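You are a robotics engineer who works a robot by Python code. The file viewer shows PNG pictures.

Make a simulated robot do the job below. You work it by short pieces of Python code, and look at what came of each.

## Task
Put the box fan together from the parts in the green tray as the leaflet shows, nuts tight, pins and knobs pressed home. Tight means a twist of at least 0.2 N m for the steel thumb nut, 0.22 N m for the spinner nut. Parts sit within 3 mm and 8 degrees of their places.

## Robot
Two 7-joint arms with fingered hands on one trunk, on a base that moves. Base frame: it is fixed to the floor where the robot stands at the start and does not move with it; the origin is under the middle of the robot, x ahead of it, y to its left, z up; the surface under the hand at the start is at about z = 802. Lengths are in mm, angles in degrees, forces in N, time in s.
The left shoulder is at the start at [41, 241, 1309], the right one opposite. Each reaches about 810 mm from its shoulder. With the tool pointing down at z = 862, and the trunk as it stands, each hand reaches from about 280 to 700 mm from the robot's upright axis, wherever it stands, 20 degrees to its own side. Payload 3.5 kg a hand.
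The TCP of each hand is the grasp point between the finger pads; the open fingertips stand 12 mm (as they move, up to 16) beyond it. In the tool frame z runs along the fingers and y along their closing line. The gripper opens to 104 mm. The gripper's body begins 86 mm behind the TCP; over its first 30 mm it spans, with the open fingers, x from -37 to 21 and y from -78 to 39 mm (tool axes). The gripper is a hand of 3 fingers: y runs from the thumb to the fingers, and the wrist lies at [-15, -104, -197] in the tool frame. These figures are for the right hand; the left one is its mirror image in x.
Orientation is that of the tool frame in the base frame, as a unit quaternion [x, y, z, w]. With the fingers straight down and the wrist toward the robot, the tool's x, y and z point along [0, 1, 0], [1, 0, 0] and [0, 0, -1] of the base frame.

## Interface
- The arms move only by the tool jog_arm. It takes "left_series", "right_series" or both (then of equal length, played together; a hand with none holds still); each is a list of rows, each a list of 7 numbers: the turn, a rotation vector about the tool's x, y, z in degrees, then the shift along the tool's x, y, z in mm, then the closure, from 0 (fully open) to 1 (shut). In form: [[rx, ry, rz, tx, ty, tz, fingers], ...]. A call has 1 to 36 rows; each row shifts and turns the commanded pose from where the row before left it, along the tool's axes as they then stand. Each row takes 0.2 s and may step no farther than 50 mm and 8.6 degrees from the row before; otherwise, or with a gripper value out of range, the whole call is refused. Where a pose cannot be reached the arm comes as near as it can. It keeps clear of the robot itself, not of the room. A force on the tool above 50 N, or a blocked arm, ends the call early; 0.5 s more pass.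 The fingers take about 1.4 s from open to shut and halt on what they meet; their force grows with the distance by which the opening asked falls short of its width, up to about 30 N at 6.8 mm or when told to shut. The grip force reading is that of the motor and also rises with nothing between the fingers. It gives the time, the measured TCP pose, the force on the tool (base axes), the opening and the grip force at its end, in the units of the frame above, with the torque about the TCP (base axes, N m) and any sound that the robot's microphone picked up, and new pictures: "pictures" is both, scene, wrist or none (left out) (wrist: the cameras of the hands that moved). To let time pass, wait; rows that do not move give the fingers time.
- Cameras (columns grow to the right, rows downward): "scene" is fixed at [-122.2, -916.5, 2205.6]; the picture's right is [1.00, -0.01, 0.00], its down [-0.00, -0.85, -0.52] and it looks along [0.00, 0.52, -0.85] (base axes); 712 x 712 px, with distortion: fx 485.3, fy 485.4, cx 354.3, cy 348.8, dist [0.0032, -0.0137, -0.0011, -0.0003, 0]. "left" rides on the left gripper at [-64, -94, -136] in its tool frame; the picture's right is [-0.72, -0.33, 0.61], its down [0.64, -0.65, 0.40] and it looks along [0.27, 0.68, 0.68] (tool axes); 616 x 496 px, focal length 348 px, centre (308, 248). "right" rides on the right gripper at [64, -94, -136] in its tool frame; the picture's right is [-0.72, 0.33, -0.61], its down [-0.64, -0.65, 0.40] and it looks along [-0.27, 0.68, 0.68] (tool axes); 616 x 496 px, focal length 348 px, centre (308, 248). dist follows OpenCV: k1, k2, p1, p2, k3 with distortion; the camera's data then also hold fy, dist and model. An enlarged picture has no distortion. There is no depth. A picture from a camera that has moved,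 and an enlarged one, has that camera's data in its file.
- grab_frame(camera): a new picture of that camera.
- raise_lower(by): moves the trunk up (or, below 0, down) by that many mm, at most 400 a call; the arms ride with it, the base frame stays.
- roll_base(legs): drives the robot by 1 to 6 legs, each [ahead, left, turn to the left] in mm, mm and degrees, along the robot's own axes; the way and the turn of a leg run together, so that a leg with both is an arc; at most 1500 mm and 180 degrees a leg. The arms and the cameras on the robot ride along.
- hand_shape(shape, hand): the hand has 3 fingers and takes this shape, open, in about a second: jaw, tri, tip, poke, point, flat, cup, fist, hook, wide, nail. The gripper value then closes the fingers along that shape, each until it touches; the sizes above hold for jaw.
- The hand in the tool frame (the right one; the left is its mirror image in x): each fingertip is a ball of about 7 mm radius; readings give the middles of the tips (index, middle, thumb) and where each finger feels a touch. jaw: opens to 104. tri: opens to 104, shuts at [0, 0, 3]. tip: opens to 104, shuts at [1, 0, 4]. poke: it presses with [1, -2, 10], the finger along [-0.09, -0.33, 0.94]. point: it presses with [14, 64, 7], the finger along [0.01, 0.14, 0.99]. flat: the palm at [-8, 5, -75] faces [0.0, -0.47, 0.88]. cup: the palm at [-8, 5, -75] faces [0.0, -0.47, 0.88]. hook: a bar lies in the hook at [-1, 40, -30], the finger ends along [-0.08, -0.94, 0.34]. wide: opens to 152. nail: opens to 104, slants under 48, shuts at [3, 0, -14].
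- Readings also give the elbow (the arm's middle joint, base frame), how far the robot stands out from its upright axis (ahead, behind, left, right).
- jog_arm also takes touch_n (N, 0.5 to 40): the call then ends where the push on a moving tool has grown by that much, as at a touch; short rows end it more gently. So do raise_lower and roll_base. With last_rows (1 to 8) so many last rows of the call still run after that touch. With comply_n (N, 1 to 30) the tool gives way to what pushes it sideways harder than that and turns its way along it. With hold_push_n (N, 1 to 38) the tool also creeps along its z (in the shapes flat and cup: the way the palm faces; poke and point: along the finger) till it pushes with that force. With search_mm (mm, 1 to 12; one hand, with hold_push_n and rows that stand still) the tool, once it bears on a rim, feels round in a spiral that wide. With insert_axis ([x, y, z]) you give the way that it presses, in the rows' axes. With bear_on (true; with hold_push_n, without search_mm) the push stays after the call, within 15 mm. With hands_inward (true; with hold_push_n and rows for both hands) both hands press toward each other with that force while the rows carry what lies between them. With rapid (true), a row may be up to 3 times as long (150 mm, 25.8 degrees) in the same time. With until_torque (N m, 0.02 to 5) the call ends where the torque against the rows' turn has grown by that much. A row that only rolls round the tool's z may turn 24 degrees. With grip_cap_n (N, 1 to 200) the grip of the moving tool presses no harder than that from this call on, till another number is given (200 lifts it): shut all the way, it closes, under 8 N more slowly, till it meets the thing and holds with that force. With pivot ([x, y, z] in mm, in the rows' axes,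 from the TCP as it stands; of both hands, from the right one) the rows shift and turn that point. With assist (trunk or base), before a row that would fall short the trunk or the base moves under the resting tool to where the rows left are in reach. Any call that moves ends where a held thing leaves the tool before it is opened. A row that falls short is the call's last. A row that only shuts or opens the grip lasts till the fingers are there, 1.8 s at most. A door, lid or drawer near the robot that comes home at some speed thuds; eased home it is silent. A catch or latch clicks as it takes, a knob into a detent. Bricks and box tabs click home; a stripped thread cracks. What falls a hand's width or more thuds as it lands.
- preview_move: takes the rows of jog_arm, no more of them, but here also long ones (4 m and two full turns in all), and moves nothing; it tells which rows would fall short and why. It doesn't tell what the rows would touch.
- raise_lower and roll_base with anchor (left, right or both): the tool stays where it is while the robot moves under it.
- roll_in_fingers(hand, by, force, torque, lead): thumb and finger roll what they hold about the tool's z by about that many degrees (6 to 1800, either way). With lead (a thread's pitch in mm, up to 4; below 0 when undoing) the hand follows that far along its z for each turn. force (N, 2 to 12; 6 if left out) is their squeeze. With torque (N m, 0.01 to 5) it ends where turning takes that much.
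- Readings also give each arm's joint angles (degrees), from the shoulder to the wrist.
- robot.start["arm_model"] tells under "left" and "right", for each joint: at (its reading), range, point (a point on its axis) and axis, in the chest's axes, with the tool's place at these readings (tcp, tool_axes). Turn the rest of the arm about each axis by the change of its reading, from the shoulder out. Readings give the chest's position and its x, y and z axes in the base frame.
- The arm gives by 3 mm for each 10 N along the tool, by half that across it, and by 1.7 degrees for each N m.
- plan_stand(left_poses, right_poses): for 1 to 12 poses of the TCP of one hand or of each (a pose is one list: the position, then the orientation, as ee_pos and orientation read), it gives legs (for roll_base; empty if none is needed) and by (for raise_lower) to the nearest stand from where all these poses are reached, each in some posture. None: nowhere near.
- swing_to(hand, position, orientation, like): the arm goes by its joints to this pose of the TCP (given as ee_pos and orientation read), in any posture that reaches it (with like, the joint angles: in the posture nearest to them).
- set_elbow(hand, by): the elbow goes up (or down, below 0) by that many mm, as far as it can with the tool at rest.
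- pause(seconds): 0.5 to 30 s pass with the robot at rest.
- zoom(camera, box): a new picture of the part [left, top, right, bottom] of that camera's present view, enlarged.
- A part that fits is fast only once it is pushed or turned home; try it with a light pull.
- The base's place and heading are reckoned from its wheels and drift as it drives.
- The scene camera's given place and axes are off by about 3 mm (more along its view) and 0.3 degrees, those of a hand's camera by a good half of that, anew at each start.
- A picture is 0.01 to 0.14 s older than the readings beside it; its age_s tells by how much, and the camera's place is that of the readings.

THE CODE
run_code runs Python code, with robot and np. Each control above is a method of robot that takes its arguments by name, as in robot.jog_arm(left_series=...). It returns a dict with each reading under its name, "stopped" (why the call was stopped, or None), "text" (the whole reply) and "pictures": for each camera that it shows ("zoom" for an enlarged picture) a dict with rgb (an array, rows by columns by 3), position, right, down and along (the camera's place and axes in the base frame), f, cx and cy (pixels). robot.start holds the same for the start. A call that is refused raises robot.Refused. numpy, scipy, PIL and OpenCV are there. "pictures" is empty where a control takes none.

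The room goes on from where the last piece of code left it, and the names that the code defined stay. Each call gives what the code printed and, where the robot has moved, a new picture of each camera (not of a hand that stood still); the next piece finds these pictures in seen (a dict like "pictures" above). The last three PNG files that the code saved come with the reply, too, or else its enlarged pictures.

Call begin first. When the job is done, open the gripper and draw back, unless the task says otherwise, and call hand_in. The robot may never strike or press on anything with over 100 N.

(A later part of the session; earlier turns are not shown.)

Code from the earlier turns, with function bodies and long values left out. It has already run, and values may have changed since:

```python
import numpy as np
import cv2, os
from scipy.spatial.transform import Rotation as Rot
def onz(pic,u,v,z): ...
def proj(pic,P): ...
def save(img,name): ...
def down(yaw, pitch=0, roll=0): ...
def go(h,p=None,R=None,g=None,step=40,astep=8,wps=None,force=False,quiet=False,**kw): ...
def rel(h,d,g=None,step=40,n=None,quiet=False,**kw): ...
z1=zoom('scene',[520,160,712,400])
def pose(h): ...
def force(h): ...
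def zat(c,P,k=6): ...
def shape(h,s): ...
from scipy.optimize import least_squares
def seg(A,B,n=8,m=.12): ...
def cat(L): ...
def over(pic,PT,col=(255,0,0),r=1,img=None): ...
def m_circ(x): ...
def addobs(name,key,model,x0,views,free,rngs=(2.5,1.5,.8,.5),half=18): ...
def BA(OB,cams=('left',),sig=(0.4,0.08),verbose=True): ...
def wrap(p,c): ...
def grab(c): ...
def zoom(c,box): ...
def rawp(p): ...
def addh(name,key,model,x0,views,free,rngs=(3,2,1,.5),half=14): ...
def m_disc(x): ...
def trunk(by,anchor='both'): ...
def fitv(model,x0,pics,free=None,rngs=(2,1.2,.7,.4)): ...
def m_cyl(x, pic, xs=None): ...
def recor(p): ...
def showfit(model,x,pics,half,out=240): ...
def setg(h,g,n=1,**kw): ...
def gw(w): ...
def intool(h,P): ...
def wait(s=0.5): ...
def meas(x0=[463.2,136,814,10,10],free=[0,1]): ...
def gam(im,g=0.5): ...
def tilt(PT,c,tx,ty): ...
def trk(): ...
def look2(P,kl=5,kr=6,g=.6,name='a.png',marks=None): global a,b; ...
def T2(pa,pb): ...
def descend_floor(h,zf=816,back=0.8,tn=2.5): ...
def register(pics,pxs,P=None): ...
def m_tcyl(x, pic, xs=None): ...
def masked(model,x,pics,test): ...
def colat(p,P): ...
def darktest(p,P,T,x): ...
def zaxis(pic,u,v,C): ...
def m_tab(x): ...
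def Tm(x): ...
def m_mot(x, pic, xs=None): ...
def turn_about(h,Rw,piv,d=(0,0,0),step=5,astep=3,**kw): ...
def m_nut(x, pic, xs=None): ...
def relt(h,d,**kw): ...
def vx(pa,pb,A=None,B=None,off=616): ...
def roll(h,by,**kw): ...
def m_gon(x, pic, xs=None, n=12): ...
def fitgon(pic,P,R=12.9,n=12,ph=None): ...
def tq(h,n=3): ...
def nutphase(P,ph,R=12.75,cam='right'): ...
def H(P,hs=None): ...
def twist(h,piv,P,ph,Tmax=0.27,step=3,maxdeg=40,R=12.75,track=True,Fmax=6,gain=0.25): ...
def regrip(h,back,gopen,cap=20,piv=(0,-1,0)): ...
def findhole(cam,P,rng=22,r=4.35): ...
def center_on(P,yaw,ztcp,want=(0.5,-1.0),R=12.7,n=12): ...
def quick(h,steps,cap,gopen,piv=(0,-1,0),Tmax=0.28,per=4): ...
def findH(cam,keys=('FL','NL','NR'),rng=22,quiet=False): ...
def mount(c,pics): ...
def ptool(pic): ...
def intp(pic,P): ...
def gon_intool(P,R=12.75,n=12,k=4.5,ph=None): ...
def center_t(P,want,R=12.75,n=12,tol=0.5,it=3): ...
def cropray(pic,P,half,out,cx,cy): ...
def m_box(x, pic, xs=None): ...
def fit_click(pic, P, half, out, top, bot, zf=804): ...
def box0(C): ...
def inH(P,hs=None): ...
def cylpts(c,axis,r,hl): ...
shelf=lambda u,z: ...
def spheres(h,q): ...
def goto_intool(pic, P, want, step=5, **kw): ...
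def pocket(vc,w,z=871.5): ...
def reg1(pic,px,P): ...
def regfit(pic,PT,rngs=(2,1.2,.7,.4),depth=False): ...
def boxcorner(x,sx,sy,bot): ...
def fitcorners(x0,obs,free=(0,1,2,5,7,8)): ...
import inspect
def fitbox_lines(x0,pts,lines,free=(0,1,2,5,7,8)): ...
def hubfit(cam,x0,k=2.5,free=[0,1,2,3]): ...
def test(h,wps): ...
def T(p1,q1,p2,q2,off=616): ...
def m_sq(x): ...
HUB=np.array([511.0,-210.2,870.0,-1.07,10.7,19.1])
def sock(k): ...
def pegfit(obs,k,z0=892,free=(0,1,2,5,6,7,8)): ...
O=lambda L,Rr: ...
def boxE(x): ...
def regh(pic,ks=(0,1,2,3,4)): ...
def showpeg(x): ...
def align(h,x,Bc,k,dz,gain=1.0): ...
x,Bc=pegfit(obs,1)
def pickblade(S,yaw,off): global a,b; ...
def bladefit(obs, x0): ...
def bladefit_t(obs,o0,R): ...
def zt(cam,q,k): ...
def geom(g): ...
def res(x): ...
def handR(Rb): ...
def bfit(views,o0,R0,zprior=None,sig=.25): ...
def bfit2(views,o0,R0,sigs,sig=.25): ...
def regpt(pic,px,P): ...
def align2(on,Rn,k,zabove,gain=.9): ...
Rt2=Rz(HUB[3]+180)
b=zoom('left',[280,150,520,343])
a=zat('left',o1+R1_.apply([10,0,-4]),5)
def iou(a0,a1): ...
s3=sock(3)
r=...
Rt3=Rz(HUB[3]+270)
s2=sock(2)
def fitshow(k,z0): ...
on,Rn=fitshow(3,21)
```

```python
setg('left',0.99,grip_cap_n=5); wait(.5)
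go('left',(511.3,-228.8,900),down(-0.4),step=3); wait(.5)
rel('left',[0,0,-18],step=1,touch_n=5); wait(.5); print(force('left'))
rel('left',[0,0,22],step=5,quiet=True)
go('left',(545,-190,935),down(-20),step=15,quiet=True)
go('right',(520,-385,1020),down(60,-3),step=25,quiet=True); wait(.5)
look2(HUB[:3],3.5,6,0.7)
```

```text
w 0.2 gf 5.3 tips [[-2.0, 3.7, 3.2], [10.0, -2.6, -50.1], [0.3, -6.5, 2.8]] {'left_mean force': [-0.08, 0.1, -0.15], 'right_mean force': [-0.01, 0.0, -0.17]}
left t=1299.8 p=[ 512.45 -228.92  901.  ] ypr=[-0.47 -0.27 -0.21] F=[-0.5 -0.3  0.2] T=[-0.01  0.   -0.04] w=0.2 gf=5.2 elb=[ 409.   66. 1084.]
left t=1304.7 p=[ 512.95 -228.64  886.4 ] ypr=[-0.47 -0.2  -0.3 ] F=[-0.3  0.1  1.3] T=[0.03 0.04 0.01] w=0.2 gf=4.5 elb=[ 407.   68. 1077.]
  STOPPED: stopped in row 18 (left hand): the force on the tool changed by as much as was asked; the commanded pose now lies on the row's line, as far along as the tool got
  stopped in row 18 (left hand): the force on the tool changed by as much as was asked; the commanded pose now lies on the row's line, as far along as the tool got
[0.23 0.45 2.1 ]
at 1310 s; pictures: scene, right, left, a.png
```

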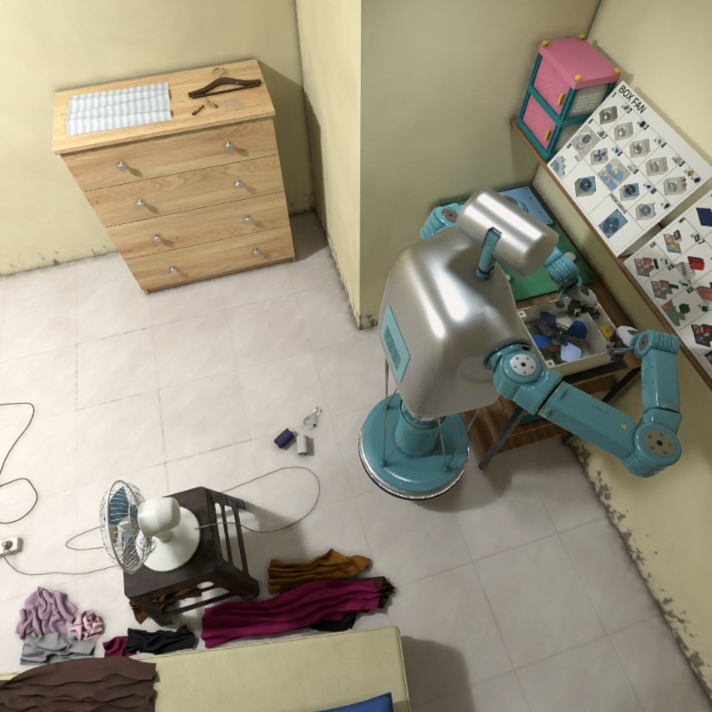

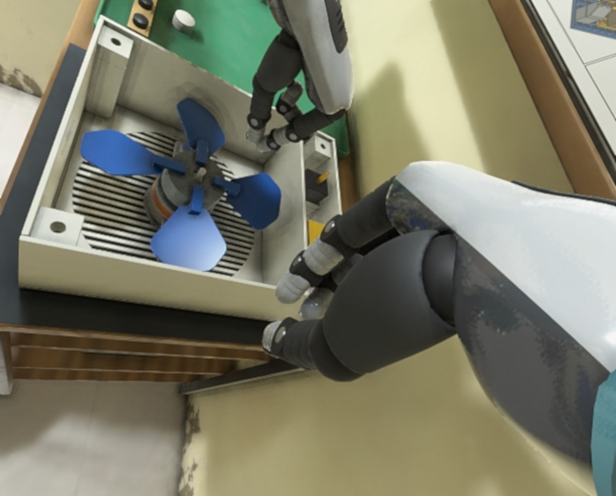

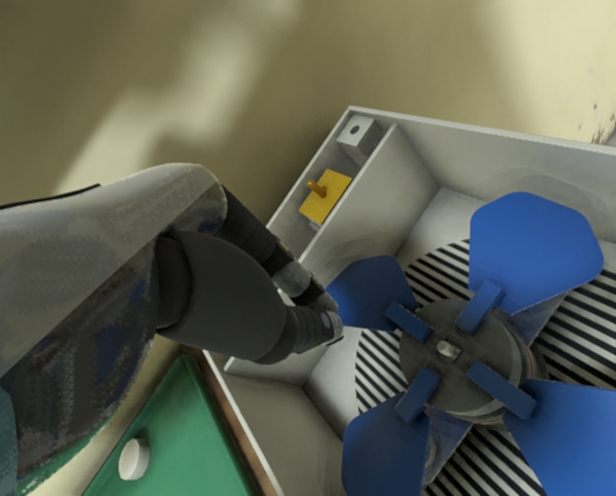

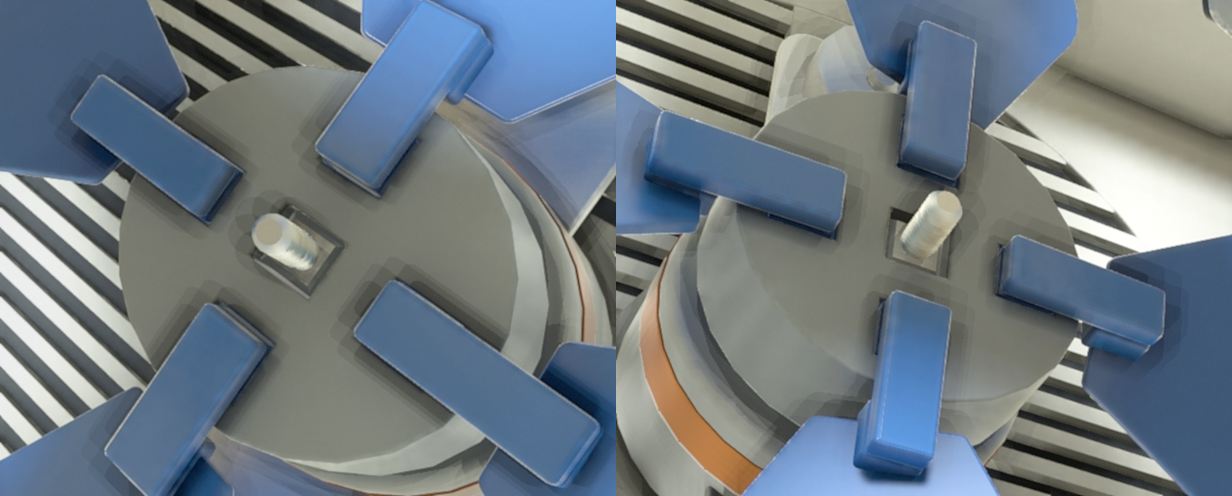

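```python
for nm,pa,pb in [('k0',(70,120),(1165,290)),('k3',(316,149),(951,308)),('k3',(483,28),(874,443)),('k2',(354,334),(845,172)),('k2',(560,483),(662,111)),('k1',(105,452),(977,42)),('tip',(267,230),(947,202))]:
    print(nm,end=' '); T2(pa,pb)
hr=findH('right')
go('left',wps=[((560,0,950),down(0)),((640,120,900),down(0))],step=30,quiet=True)
shape('left','tri'); setg('left',0.4)
trunk(-70)
go('left',(725,120,862),down(0),step=20); wait(.5)
a=zat('left',[755,120,815],4); save(gam(a['rgb'],.7),'a.png'); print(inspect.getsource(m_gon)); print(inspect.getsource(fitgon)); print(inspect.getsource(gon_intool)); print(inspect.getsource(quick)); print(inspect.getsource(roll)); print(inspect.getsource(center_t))
```

```text
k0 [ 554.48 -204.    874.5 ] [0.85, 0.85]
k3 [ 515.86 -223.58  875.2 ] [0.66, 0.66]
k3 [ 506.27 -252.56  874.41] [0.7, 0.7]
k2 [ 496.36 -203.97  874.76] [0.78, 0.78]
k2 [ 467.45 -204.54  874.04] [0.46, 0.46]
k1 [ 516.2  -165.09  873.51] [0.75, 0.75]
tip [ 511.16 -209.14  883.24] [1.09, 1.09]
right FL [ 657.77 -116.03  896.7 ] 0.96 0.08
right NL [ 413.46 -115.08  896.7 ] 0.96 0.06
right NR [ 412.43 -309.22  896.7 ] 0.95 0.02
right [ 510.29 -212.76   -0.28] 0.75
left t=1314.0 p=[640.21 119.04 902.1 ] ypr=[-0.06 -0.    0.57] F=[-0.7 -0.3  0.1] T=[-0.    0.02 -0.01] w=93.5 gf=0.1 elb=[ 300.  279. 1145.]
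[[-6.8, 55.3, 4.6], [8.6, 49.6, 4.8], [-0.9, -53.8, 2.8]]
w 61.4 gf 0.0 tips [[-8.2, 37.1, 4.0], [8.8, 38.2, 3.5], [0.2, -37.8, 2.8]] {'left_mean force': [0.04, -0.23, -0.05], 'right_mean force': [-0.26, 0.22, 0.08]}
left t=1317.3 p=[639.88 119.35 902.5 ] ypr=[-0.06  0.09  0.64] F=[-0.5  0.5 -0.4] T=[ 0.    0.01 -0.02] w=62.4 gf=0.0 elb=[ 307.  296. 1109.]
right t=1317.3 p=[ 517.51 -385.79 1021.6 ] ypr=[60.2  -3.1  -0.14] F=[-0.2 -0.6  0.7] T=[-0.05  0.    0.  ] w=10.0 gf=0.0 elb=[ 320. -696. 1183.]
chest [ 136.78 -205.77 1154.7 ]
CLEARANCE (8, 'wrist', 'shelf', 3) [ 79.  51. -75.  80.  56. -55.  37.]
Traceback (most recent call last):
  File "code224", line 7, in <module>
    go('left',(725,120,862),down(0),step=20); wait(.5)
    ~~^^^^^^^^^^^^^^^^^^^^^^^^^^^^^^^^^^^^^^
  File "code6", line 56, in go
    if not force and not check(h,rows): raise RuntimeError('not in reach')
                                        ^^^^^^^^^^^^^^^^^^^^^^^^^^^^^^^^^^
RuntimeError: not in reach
at 1317 s; pictures: scene, left, 2345_zoom.png, 2348_zoom.png, 2351_zoom.png
```

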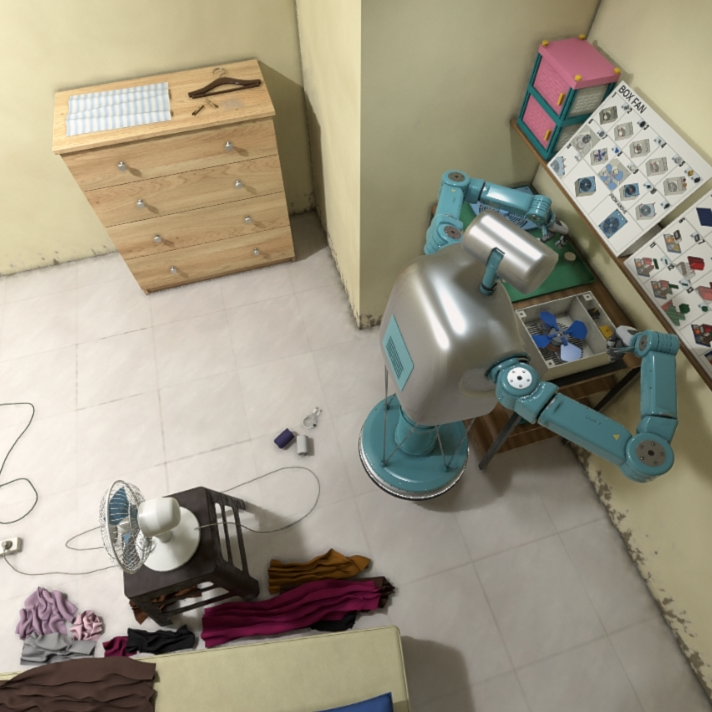

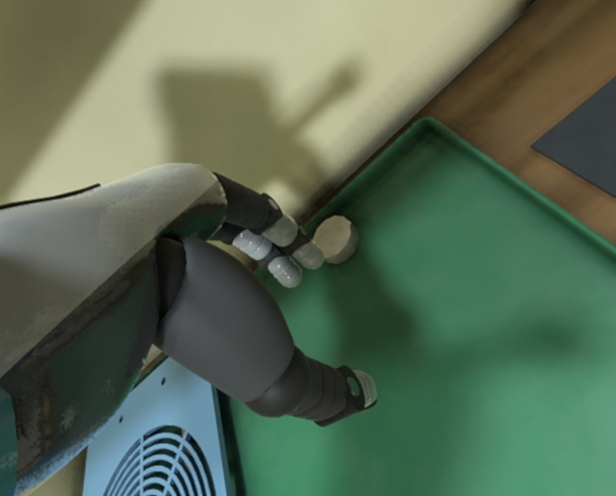

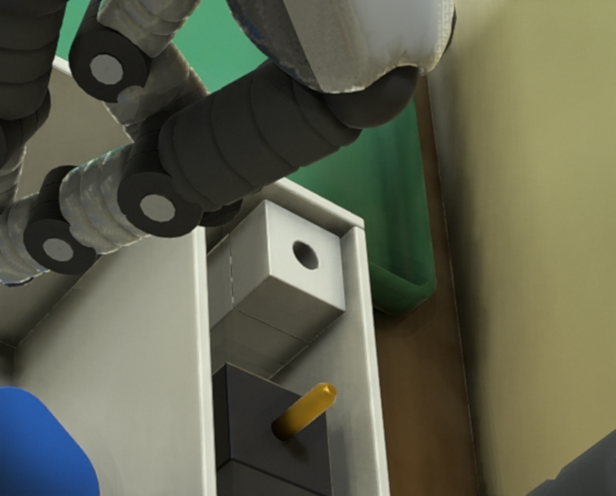

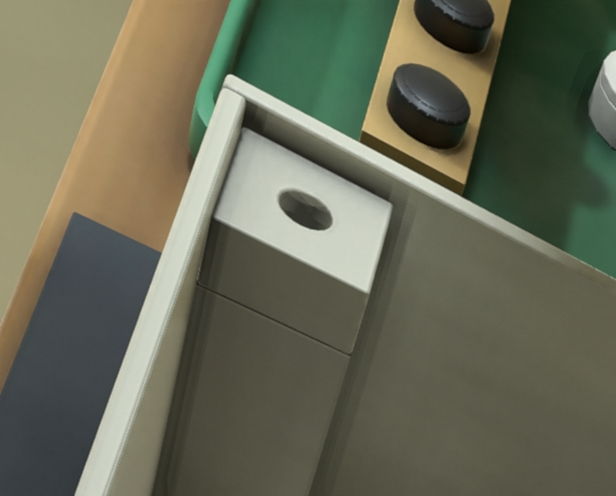

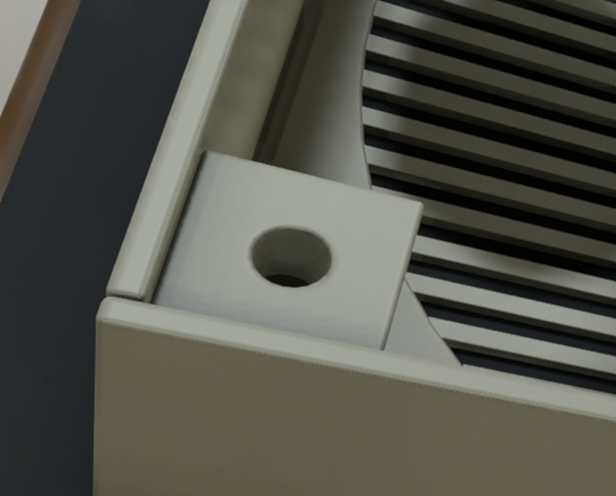

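```python
go('left',wps=[((660,120,858),down(0)),((735,120,850),down(0))],step=20); wait(.5)
a=zat('left',[755,120,815],4); save(gam(a['rgb'],.7),'a.png')
```

```text
near (23, 'wrist', 'shelf', 5)
left t=1319.2 p=[733.95 119.42 851.8 ] ypr=[-0.15 -0.48 -0.51] F=[-0.5  0.4 -0.1] T=[0.01 0.02 0.  ] w=62.4 gf=0.0 elb=[ 369.  238. 1077.]
at 1320 s; pictures: scene, left, a.png
```

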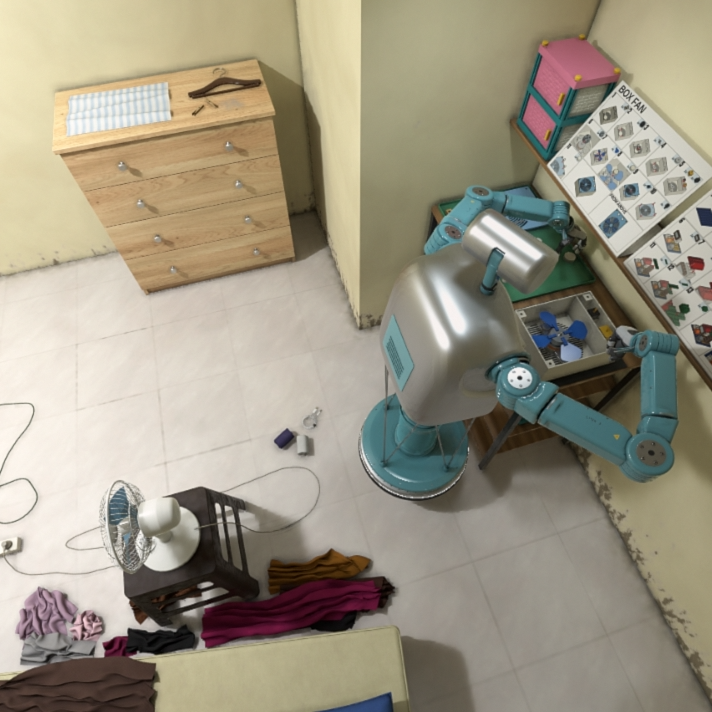

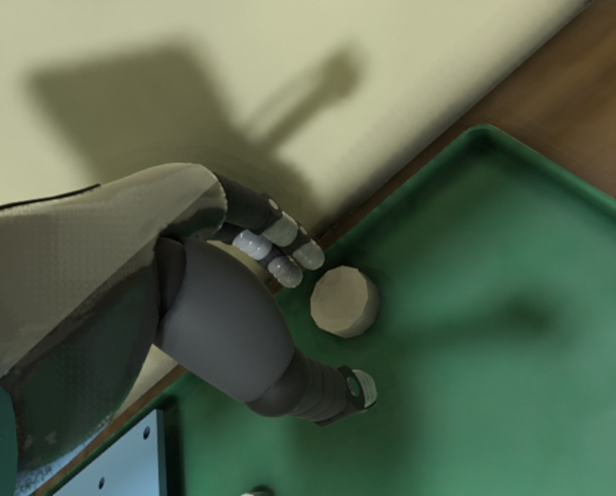

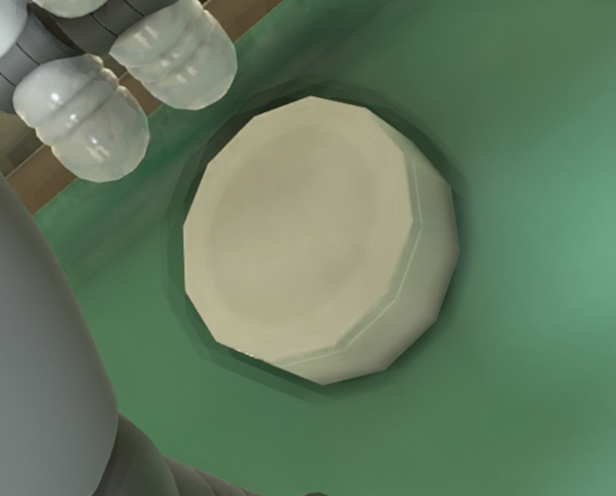

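```python
top=[(310,96),(369,108),(407,156),(413,222),(388,292),(335,343),(269,361),(215,342),(185,292),(183,228),(206,167),(254,117)]
bot={2:(451,187),3:(459,251),4:(436,319),5:(386,369),6:(324,385)}
def gres(x):
    r=[]
    for i,q in enumerate(top):
        an=np.radians(x[4]-30*i); r+=list(proj(a,[x[0]+x[3]*np.cos(an),x[1]+x[3]*np.sin(an),x[2]])[0]-q)
    for i,q in bot.items():
        an=np.radians(x[4]-30*i); r+=list(proj(a,[x[0]+x[3]*np.cos(an),x[1]+x[3]*np.sin(an),805])[0]-q)
    return np.array(r)
o=min((least_squares(gres,[755,120,820,20,ph]) for ph in(0,90,180,270)),key=lambda o:o.cost); xsn=o.x; print(xsn.round(2),np.abs(o.fun).max())
print(intp(a,xsn[:3])); print('rim',onz(grab('left'),400,190,815))
```

```text
[757.05 119.16 819.41  20.84 322.65] 3.4546074262040634
[ 0.47 23.42 31.  ]
rim [794.69  49.96 815.  ]
at 1320 s; pictures: none, as the robot has not moved
```

```python
R=down(-62); setg('left',0.5)
test('left',[((735,120,848),R),((757,119,848),R),((757,119,819),R)])
go('left',wps=[((735,120,848),R),((756,119,842),R)],step=10,astep=6); wait(.5)
a=zat('left',xsn[:3],2.8); save(gam(a['rgb'],.7),'a.png')
x,r=fitgon(a,xsn[:3],20.8); print(x,r,intp(a,x[:3]))
```

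```text
w 51.0 gf 0.0 tips [[-7.9, 31.7, 4.0], [8.8, 33.6, 4.5], [-0.1, -33.0, 2.7]] {'left_mean force': [0.1, 0.15, 0.12], 'right_mean force': [0.01, -0.03, -0.16]}
[757 119 819] [-62.  -0.   0.] (14, 'fore', 'shelf', 8) 17.9 [ 81.  28. -64.  23. 104. -66. -78.] left hand would fall short: row 4, 5 (row 4: the arm is stretched; short by 18.0 mm and 0.0 degrees; the last pose is in reach with the trunk moved by
PREVIEW: left hand would fall short: row 12, 13, 14 (row 12: the arm is stretched; short by 4.0 mm and 0.0 degrees; the last pose is in reach with the trunk moved by -150.0 mm; with assist the robot looks for a place from which the rows are in reach)
left fingertips at the last pose, as now bent (base frame): [[712.0, 294.0, 838.0], [724.0, 306.0, 838.0], [672.0, 347.0, 839.0]]
near (14, 'fore', 'shelf', 11)
Traceback (most recent call last):
  File "code227", line 3, in <module>
    go('left',wps=[((735,120,848),R),((756,119,842),R)],step=10,astep=6); wait(.5)
    ~~^^^^^^^^^^^^^^^^^^^^^^^^^^^^^^^^^^^^^^^^^^^^^^^^^^^^^^^^^^^^^^^^^^
  File "code6", line 56, in go
    if not force and not check(h,rows): raise RuntimeError('not in reach')
                                        ^^^^^^^^^^^^^^^^^^^^^^^^^^^^^^^^^^
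RuntimeError: not in reach
at 1321 s; pictures: scene, left
```

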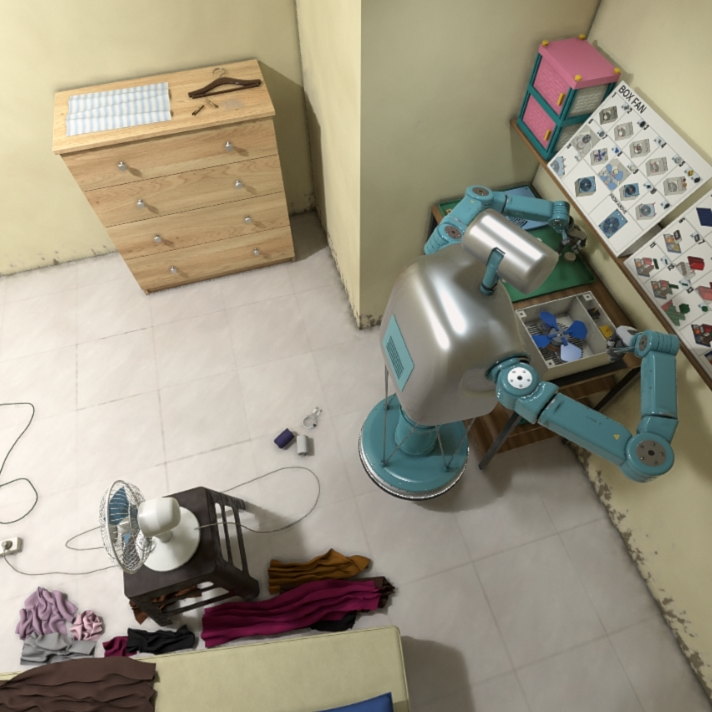

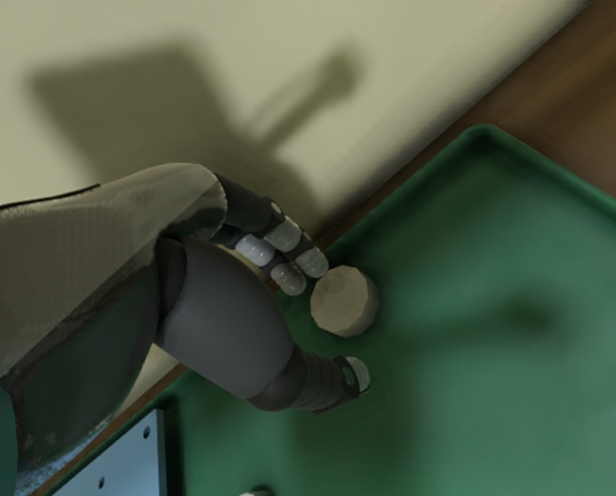

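```python
R=down(62)
test('left',[((735,120,846),R),((757,119,843),R),((757,119,819),R)])
go('left',wps=[((735,120,846),R),((756,119,842),R)],step=10,astep=6); wait(.5)
a=zat('left',xsn[:3],2.8); save(gam(a['rgb'],.7),'a.png')
x,r=fitgon(a,xsn[:3],20.8); print(x,r,intp(a,x[:3]))
```

```text
[757 119 819] [62. -0.  0.] (23, 'wrist', 'shelf', 0) 0.1 [ 80.  23. -74.  49.  34. -83.  92.] every row is in reach
left fingertips at the last pose, as now bent (base frame): [[710.0, 354.0, 815.0], [694.0, 358.0, 815.0], [689.0, 291.0, 815.0]
near (23, 'wrist', 'shelf', 0)
left t=1324.0 p=[755.16 119.37 841.6 ] ypr=[62.07 -0.1  -0.13] F=[-1.2 -0.2 -0.3] T=[ 0.02  0.03 -0.02] w=52.0 gf=0.0 elb=[ 434.  136. 1068.]
[757.37 118.17 819.41  21.07  22.39] 0.010983381417275574 [-1.46  0.43 23.39]
at 1324 s; pictures: scene, left, a.png
```

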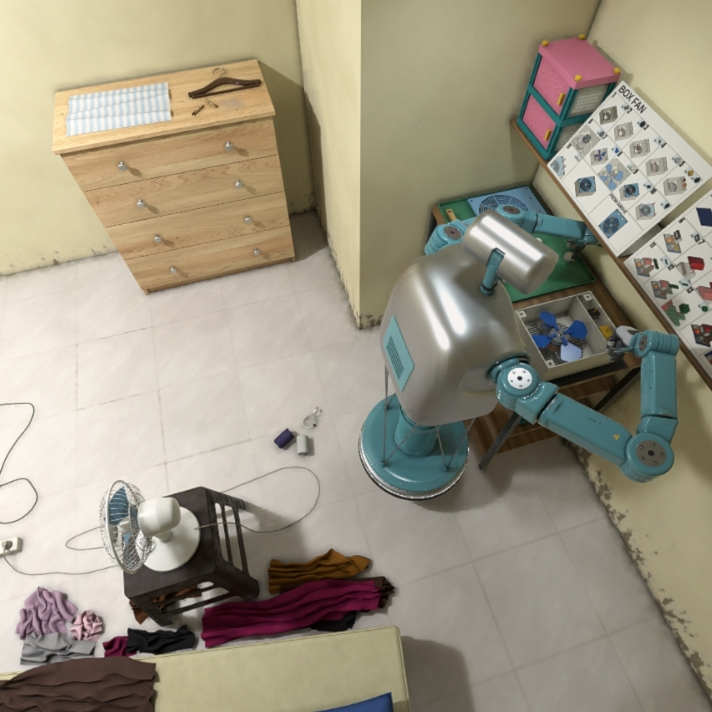

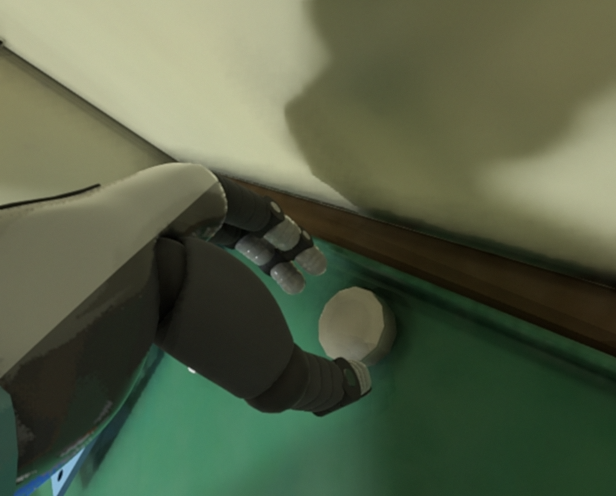

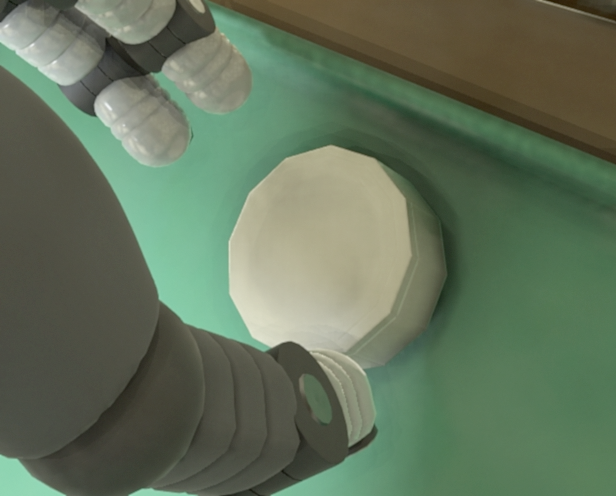

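```python
R=down(67); p,Rr=pose('left'); c=p+Rr.apply(intp(a,x[:3])); print(c)
t=c-R.apply([0,-2,0]); 
go('left',(t[0],t[1],836),R,step=4,quiet=True); wait(.5)
go('left',(t[0],t[1],818.5),R,step=2,touch_n=2.5); wait(.5)
setg('left',1.0,grip_cap_n=8); wait(.5)
rel('left',[-3,0,15],step=3,touch_n=5); wait(.5)
p,Rr=pose('left'); e,x,r=gon_intool(p+Rr.apply([0,-2,-1]),20.9,k=2.8); print(e,x,r)
a=zat('left',p,2.8); save(over(a,m_gon(x,a),img=gam(a['rgb'],.7),r=.8),'a.png')
```

```text
[756.62 119.18 818.51]
near (18, 'cam', 'back', 1)
near (18, 'cam', 'back', 0)
left t=1328.2 p=[757.14 119.74 818.4 ] ypr=[66.78 -0.    0.  ] F=[-0.   0.9 -0.7] T=[ 0.01 -0.01  0.04] w=52.0 gf=0.0 elb=[ 438.  111. 1060.]
w 35.6 gf 6.1 tips [[-8.4, 24.3, 4.2], [9.0, 23.6, 4.0], [0.0, -26.4, 3.0]] {'left_mean force': [0.09, 0.19, -0.14], 'left_touch': [[-8.4, 20.2, 2.1], [6.6, 18.7, 1.9], [-0.7, -19.9, -0.2]], 'right_mean force': [0.17, 0.13, 0.22]}
left t=1332.2 p=[755.52 120.62 833.2 ] ypr=[66.78 -0.    0.  ] F=[-0.1  0.4 -0.2] T=[-0.   -0.01 -0.03] w=35.1 gf=7.5 elb=[ 436.  122. 1065.]
  left_touch: [[-8.6, 19.5, 1.7], [6.7, 19.1, 1.9], [-0.9, -21.7, 0.3]]
[ 0.02  0.93 -0.63] [755.97 121.9  834.1   21.    21.04] 0.060751621746931946
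at 1333 s; pictures: scene, left, a.png
```

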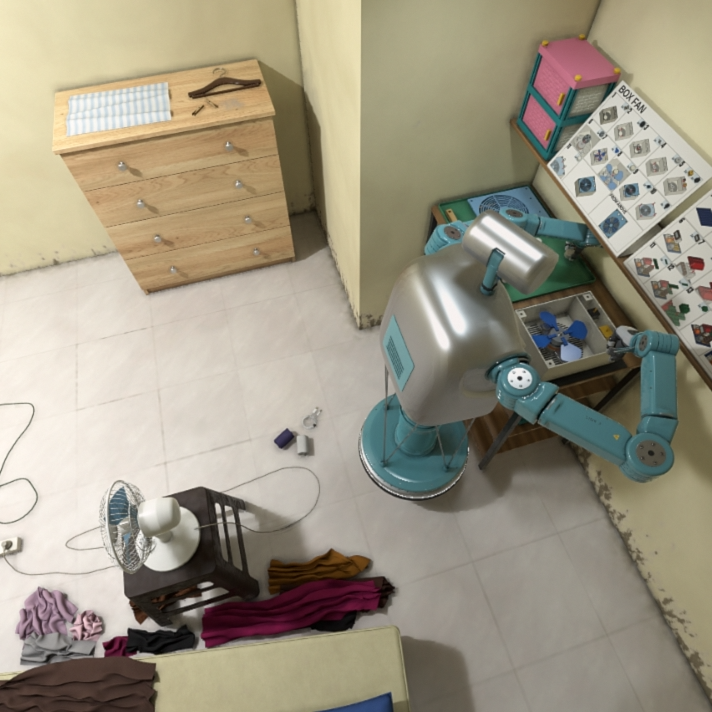

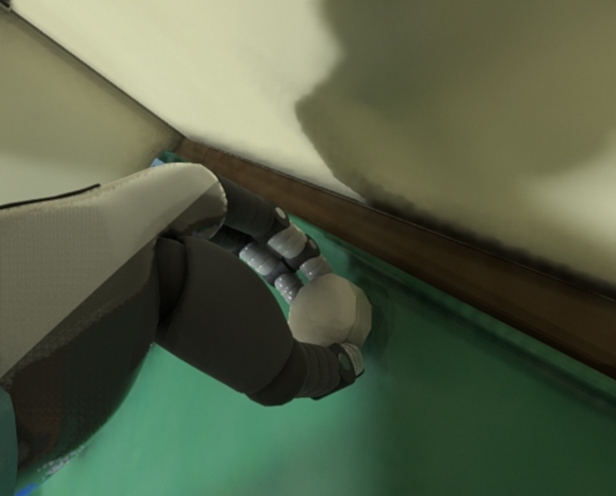

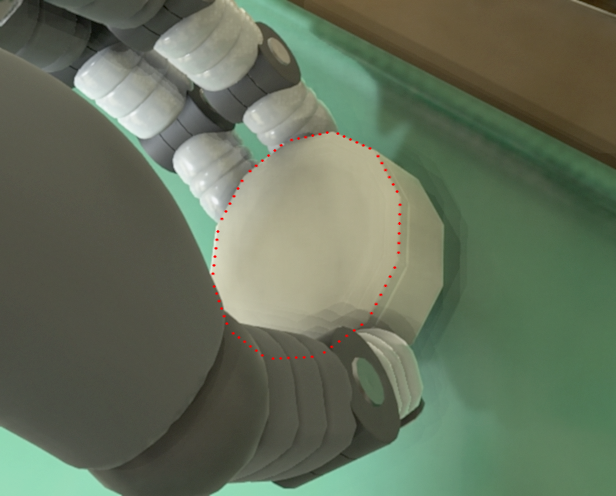

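```python
setg('left',1.0,grip_cap_n=10)
go('left',wps=[((700,120,836),down(67)),((600,100,845),down(0))],step=12,astep=4); wait(.5)
z1=zoom('scene',[545,75,715,245]); save(z1['rgb'],'a.png')
```

```text
w 33.3 gf 10.3 tips [[-8.4, 24.1, 3.9], [9.0, 23.2, 4.4], [0.3, -25.1, 2.7]] {'left_mean force': [0.16, -0.26, -0.08], 'left_touch': [[-7.9, 20.2, 2.2], [7.0, 19.4, 1.5], [-0.2, -19.3, 0.7]], 'right_mean force': [0.38, 0.09, 0.07]}
near (32, 'cam', 'back', 0)
left t=1338.4 p=[600.37  98.01 844.  ] ypr=[ 0.17  0.14 -0.18] F=[0.6 0.3 0.1] T=[0.01 0.01 0.02] w=33.7 gf=9.8 elb=[ 290.  300. 1086.]
  left_touch: [[-7.8, 20.4, 1.9], [7.1, 19.9, 2.1], [-1.1, -20.4, 0.3]]
Traceback (most recent call last):
  File "code230", line 3, in <module>
    z1=zoom('scene',[545,75,715,245]); save(z1['rgb'],'a.png')
  File "code22", line 7, in zoom
    def zoom(c,box): return wrap(robot.zoom(camera=c,box=[int(round(b)) for b in box])['pictures']['zoom'],c)
                                 ~~~~~~~~~~^^^^^^^^^^^^^^^^^^^^^^^^^^^^^^^^^^^^^^^^^^^
Refused: 715 is not a number from 0 to 712
at 1339 s; pictures: scene, left
```

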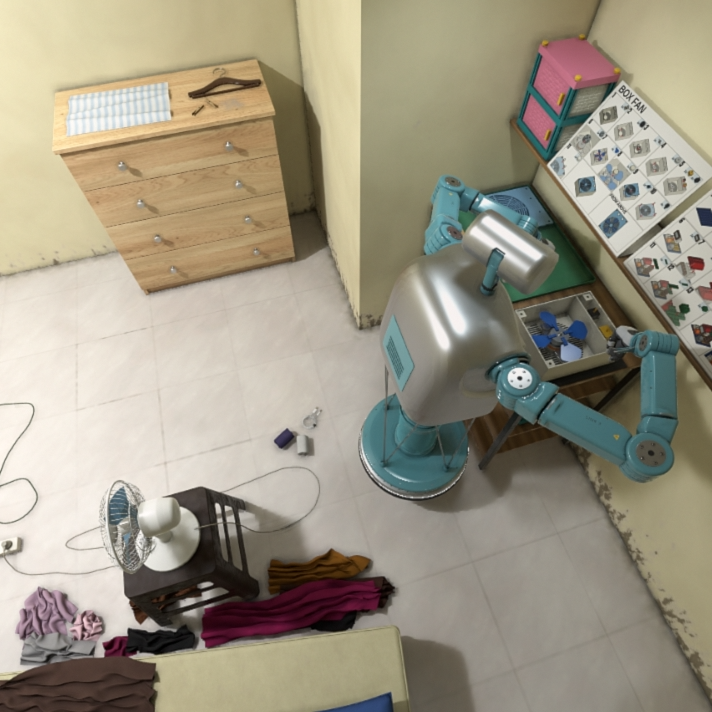

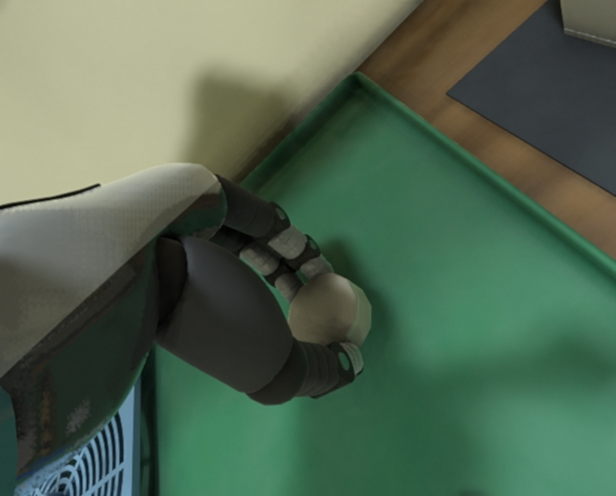

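```python
z1=zoom('scene',[545,78,712,245]); 
z2=zoom('scene',[560,120,660,220])
M_=cv2.getRotationMatrix2D((356,356),42,1.0)
save(np.hstack([cv2.warpAffine(z1['rgb'],M_,(712,712),flags=cv2.INTER_CUBIC),cv2.warpAffine(z2['rgb'],M_,(712,712),flags=cv2.INTER_CUBIC)]),'a.png')
import os; print([f for f in os.listdir('.') if not f[0].isdigit()][:50]); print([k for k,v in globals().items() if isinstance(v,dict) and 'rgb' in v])
```

```text
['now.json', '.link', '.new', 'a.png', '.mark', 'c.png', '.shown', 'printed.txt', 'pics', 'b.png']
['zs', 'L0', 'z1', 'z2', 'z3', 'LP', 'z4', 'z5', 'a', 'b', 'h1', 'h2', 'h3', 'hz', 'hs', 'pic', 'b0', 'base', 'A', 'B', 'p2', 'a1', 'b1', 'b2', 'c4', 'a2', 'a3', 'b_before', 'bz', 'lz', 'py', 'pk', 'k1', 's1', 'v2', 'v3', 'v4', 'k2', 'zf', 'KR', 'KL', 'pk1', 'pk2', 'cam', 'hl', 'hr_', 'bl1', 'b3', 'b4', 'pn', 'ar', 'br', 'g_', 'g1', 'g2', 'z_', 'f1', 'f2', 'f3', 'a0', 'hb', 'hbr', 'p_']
at 1339 s; pictures: a.png
```

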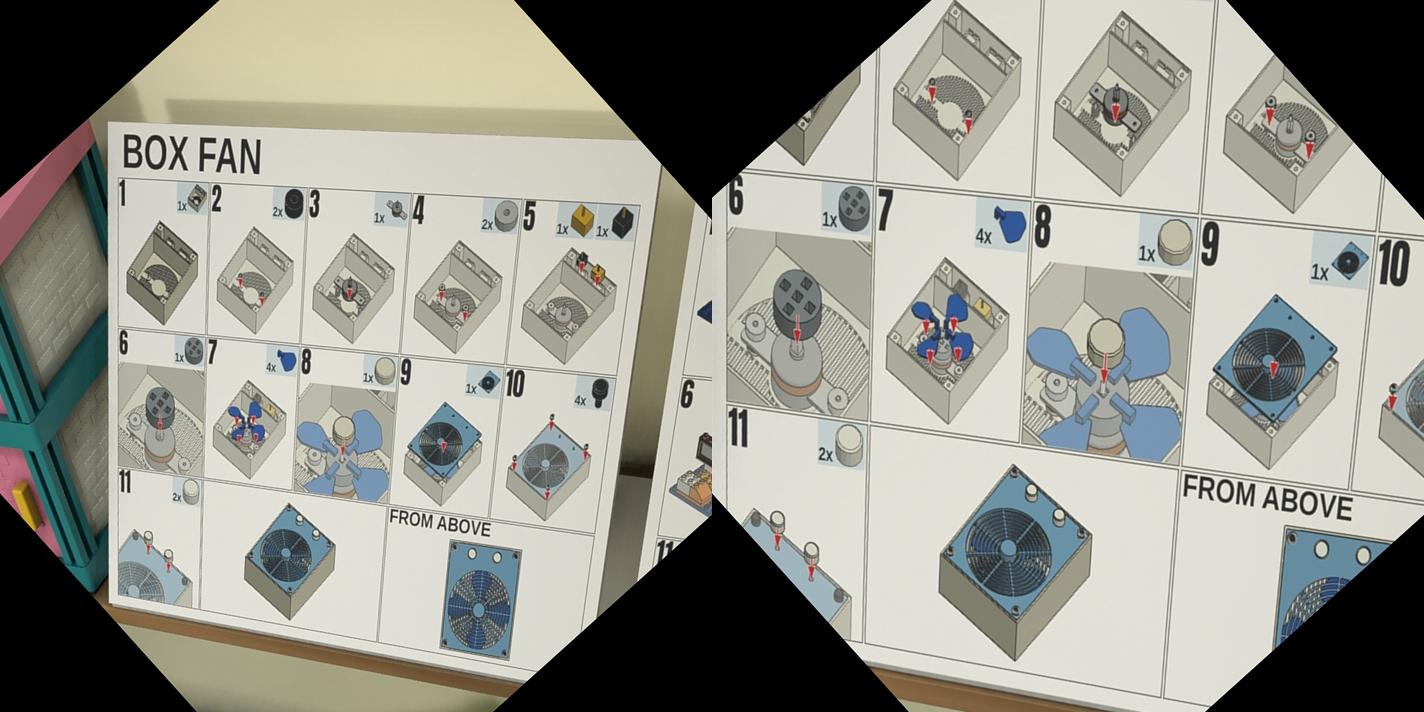

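```python
R=down(0)
go('left',wps=[((560,60,940),R),((511,-210.5,940),R)],step=20)
go('left',(511,-210.5,906),R,step=5,touch_n=3); wait(.5)
look2(HUB[:3]+[0,0,22],2.6,4.6,0.7)
```

```text
left t=1343.4 p=[ 509.97 -210.73  939.6 ] ypr=[-0.06 -0.32  0.04] F=[ 0.2  0.8 -0.4] T=[-0.04 -0.03  0.02] w=33.2 gf=10.5 elb=[ 459.   79. 1126.]
  left_touch: [[-7.5, 18.7, 1.9], [7.2, 18.9, 1.4], [-0.8, -20.3, 1.0]]
left t=1345.3 p=[ 512.09 -209.88  906.3 ] ypr=[ 0.26  0.14 -0.18] F=[ 0.2 -0.6  0.2] T=[-0.01 -0.02  0.  ] w=33.2 gf=10.3 elb=[ 456.   79. 1108.]
  left_touch: [[-8.4, 19.0, 1.9], [5.4, 19.0, 2.3], [-1.5, -20.5, 0.6]]
at 1346 s; pictures: scene, left, a.png
```

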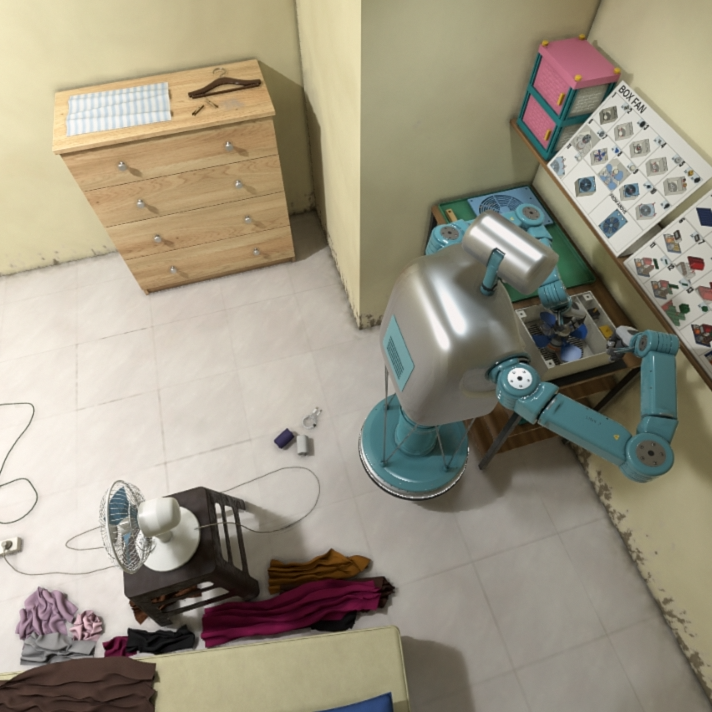

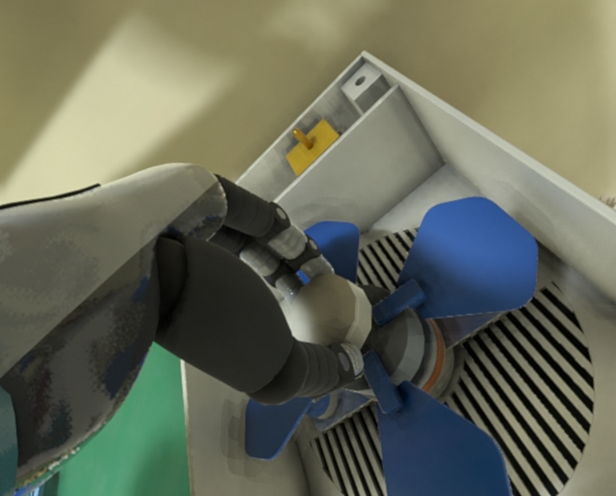

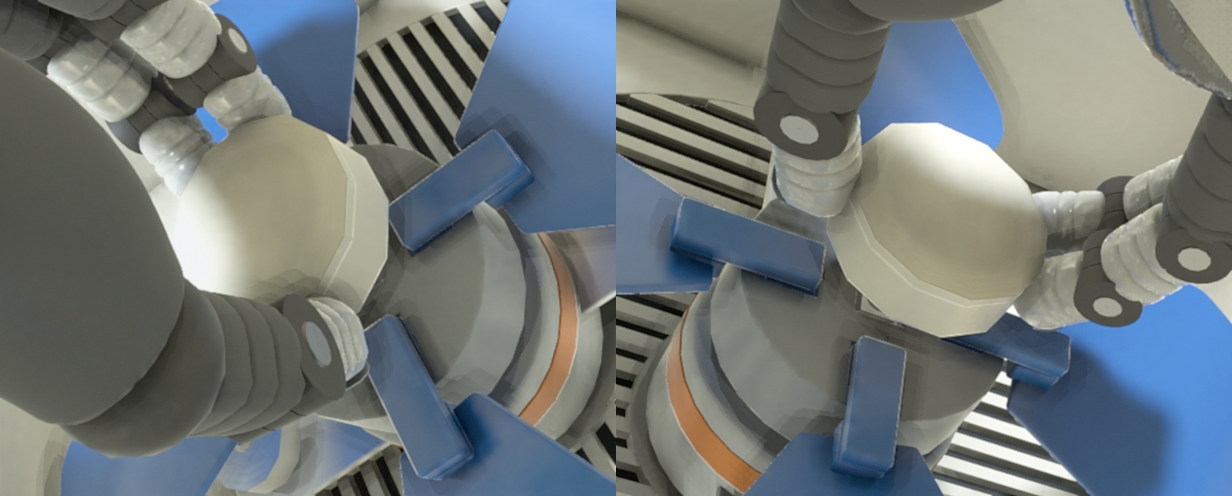

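```python
TIP=np.array([511.0,-210.2,883.5])
REF={'k3i':TIP+[4.7,-14.44,-8.5],'k3o':TIP+[-4.9,-43.4,-9],'k2i':TIP+[-14.8,5.2,-8.6],'k2o':TIP+[-43.7,4.6,-9.2]}
def regpts(pic,D,off=0):
    d=np.array([onz(pic,px[0]-off,px[1],REF[k][2])-REF[k] for k,px in D.items()]); print('reg',d[:,:2].round(1).tolist()); q=dict(pic); q['position']=pic['position']-d.mean(0); return q
ar=regpts(a,{'k3o':(518,166),'k2i':(363,331),'k2o':(424,479)}); br=regpts(b,{'k3i':(907,350),'k3o':(846,449),'k2i':(824,243),'k2o':(687,196)},616)
def m_tg(x,pic,xs=None): # cx,cy,cz,R,phase,tx,ty
    R=Rot.from_rotvec(np.radians([x[5],x[6],0]))
    V=[x[:3]+R.apply([x[3]*np.cos(np.radians(x[4]+30*i)),x[3]*np.sin(np.radians(x[4]+30*i)),0]) for i in range(13)]
    return cat([seg(V[i],V[i+1],6,.12) for i in range(12)])
topR=[(893,122),(941,124),(992,148),(1030,189),(1047,235),(1042,274),(1013,296),(968,299),(917,282),(876,245),(853,196),(860,151)]
topL=[(289,116),(326,133),(347,176),(346,234),(320,284)]
def gonres(x,views):
    R=Rot.from_rotvec(np.radians([x[5],x[6],0])); r=[]
    V=np.array([x[:3]+R.apply([x[3]*np.cos(np.radians(x[4]+30*i)),x[3]*np.sin(np.radians(x[4]+30*i)),0]) for i in range(12)])
    for p_,pts,off in views:
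        q=proj(p_,V)
        for px in pts:
            dd=q-np.array([px[0]-off,px[1]]); r+=list(dd[np.argmin((dd**2).sum(1))]*np.linalg.norm(x[:3]-p_['position'])/p_['f'])
    return np.array(r)
o=min((least_squares(gonres,[511,-210,906,20.9,ph,0,0],args=([(ar,topL,0),(br,topR,616)],)) for ph in(0,8,15,23)),key=lambda o:o.cost); xg=o.x; print(xg.round(2),np.abs(o.fun).max())
xe,e=fitv(m_tg,xg,[ar,br],[0,1,2,3,4,5,6],rngs=(.6,.4,.3)); print(xe,e)
save(np.hstack([over(p_,m_tg(xe,p_),img=gam(p_['rgb'],.7),r=.8) for p_ in(ar,br)]),'a.png')
```

```text
reg [[1.1, 2.0], [1.7, -1.2], [0.7, 1.7]]
reg [[-0.3, 0.7], [-0.9, 1.6], [-0.9, 0.9], [0.2, 1.4]]
[ 512.32 -211.34  906.71   20.8    13.42   -0.29    1.26] 1.2089510544832793
[ 511.54 -212.13  908.07   21.1    13.77   -0.67    1.13] 0.04101637091396853
at 1346 s; pictures: a.png
```

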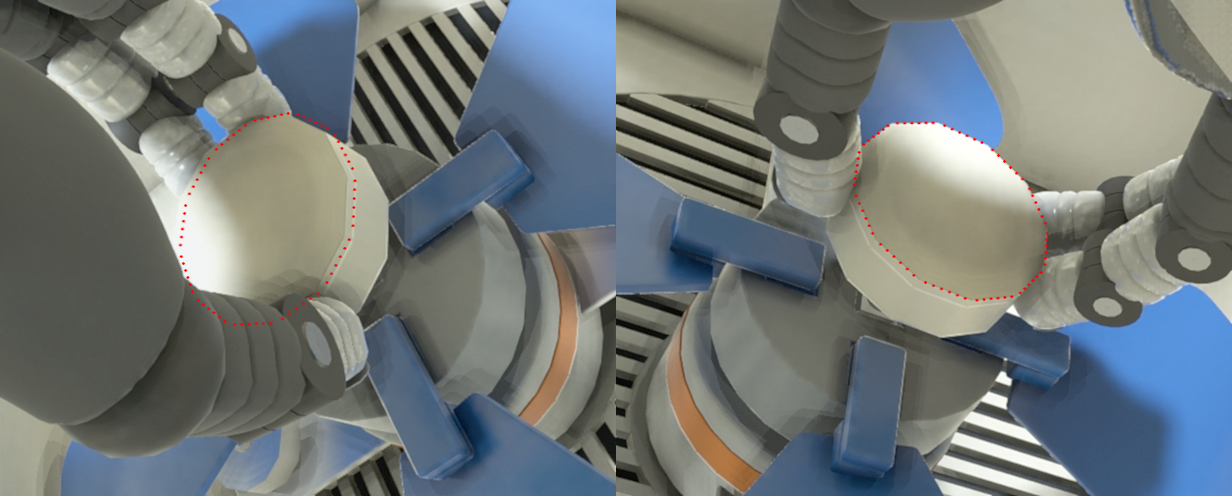

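```python
ar=regpts(a,{'k3o':(518,166),'k2o':(424,479)})
o=least_squares(gonres,xg,args=([(ar,topL,0),(br,topR,616)],)); xg=o.x; print(xg.round(2),np.abs(o.fun).max())
d=TIP-xg[:3]
rel('left',[d[0],d[1],900.5-xg[2]],step=1.5,touch_n=2.5); wait(.5)
look2(HUB[:3]+[-8,-8,18],3.3,5.8,0.7)
```

```text
reg [[1.1, 2.0], [0.7, 1.7]]
[ 511.62 -212.94  908.48   20.64   13.37    0.08    1.13] 1.0705389735330546
left t=1347.3 p=[ 511.35 -205.92  898.9 ] ypr=[ 0.26  0.14 -0.18] F=[ 0.1  0.5 -0.8] T=[-0.01  0.03  0.  ] w=33.2 gf=10.0 elb=[ 457.   84. 1103.]
  left_touch: [[-8.2, 18.6, 1.5], [6.0, 19.5, 2.0], [-1.7, -20.3, 0.8]]
at 1348 s; pictures: scene, left, a.png
```

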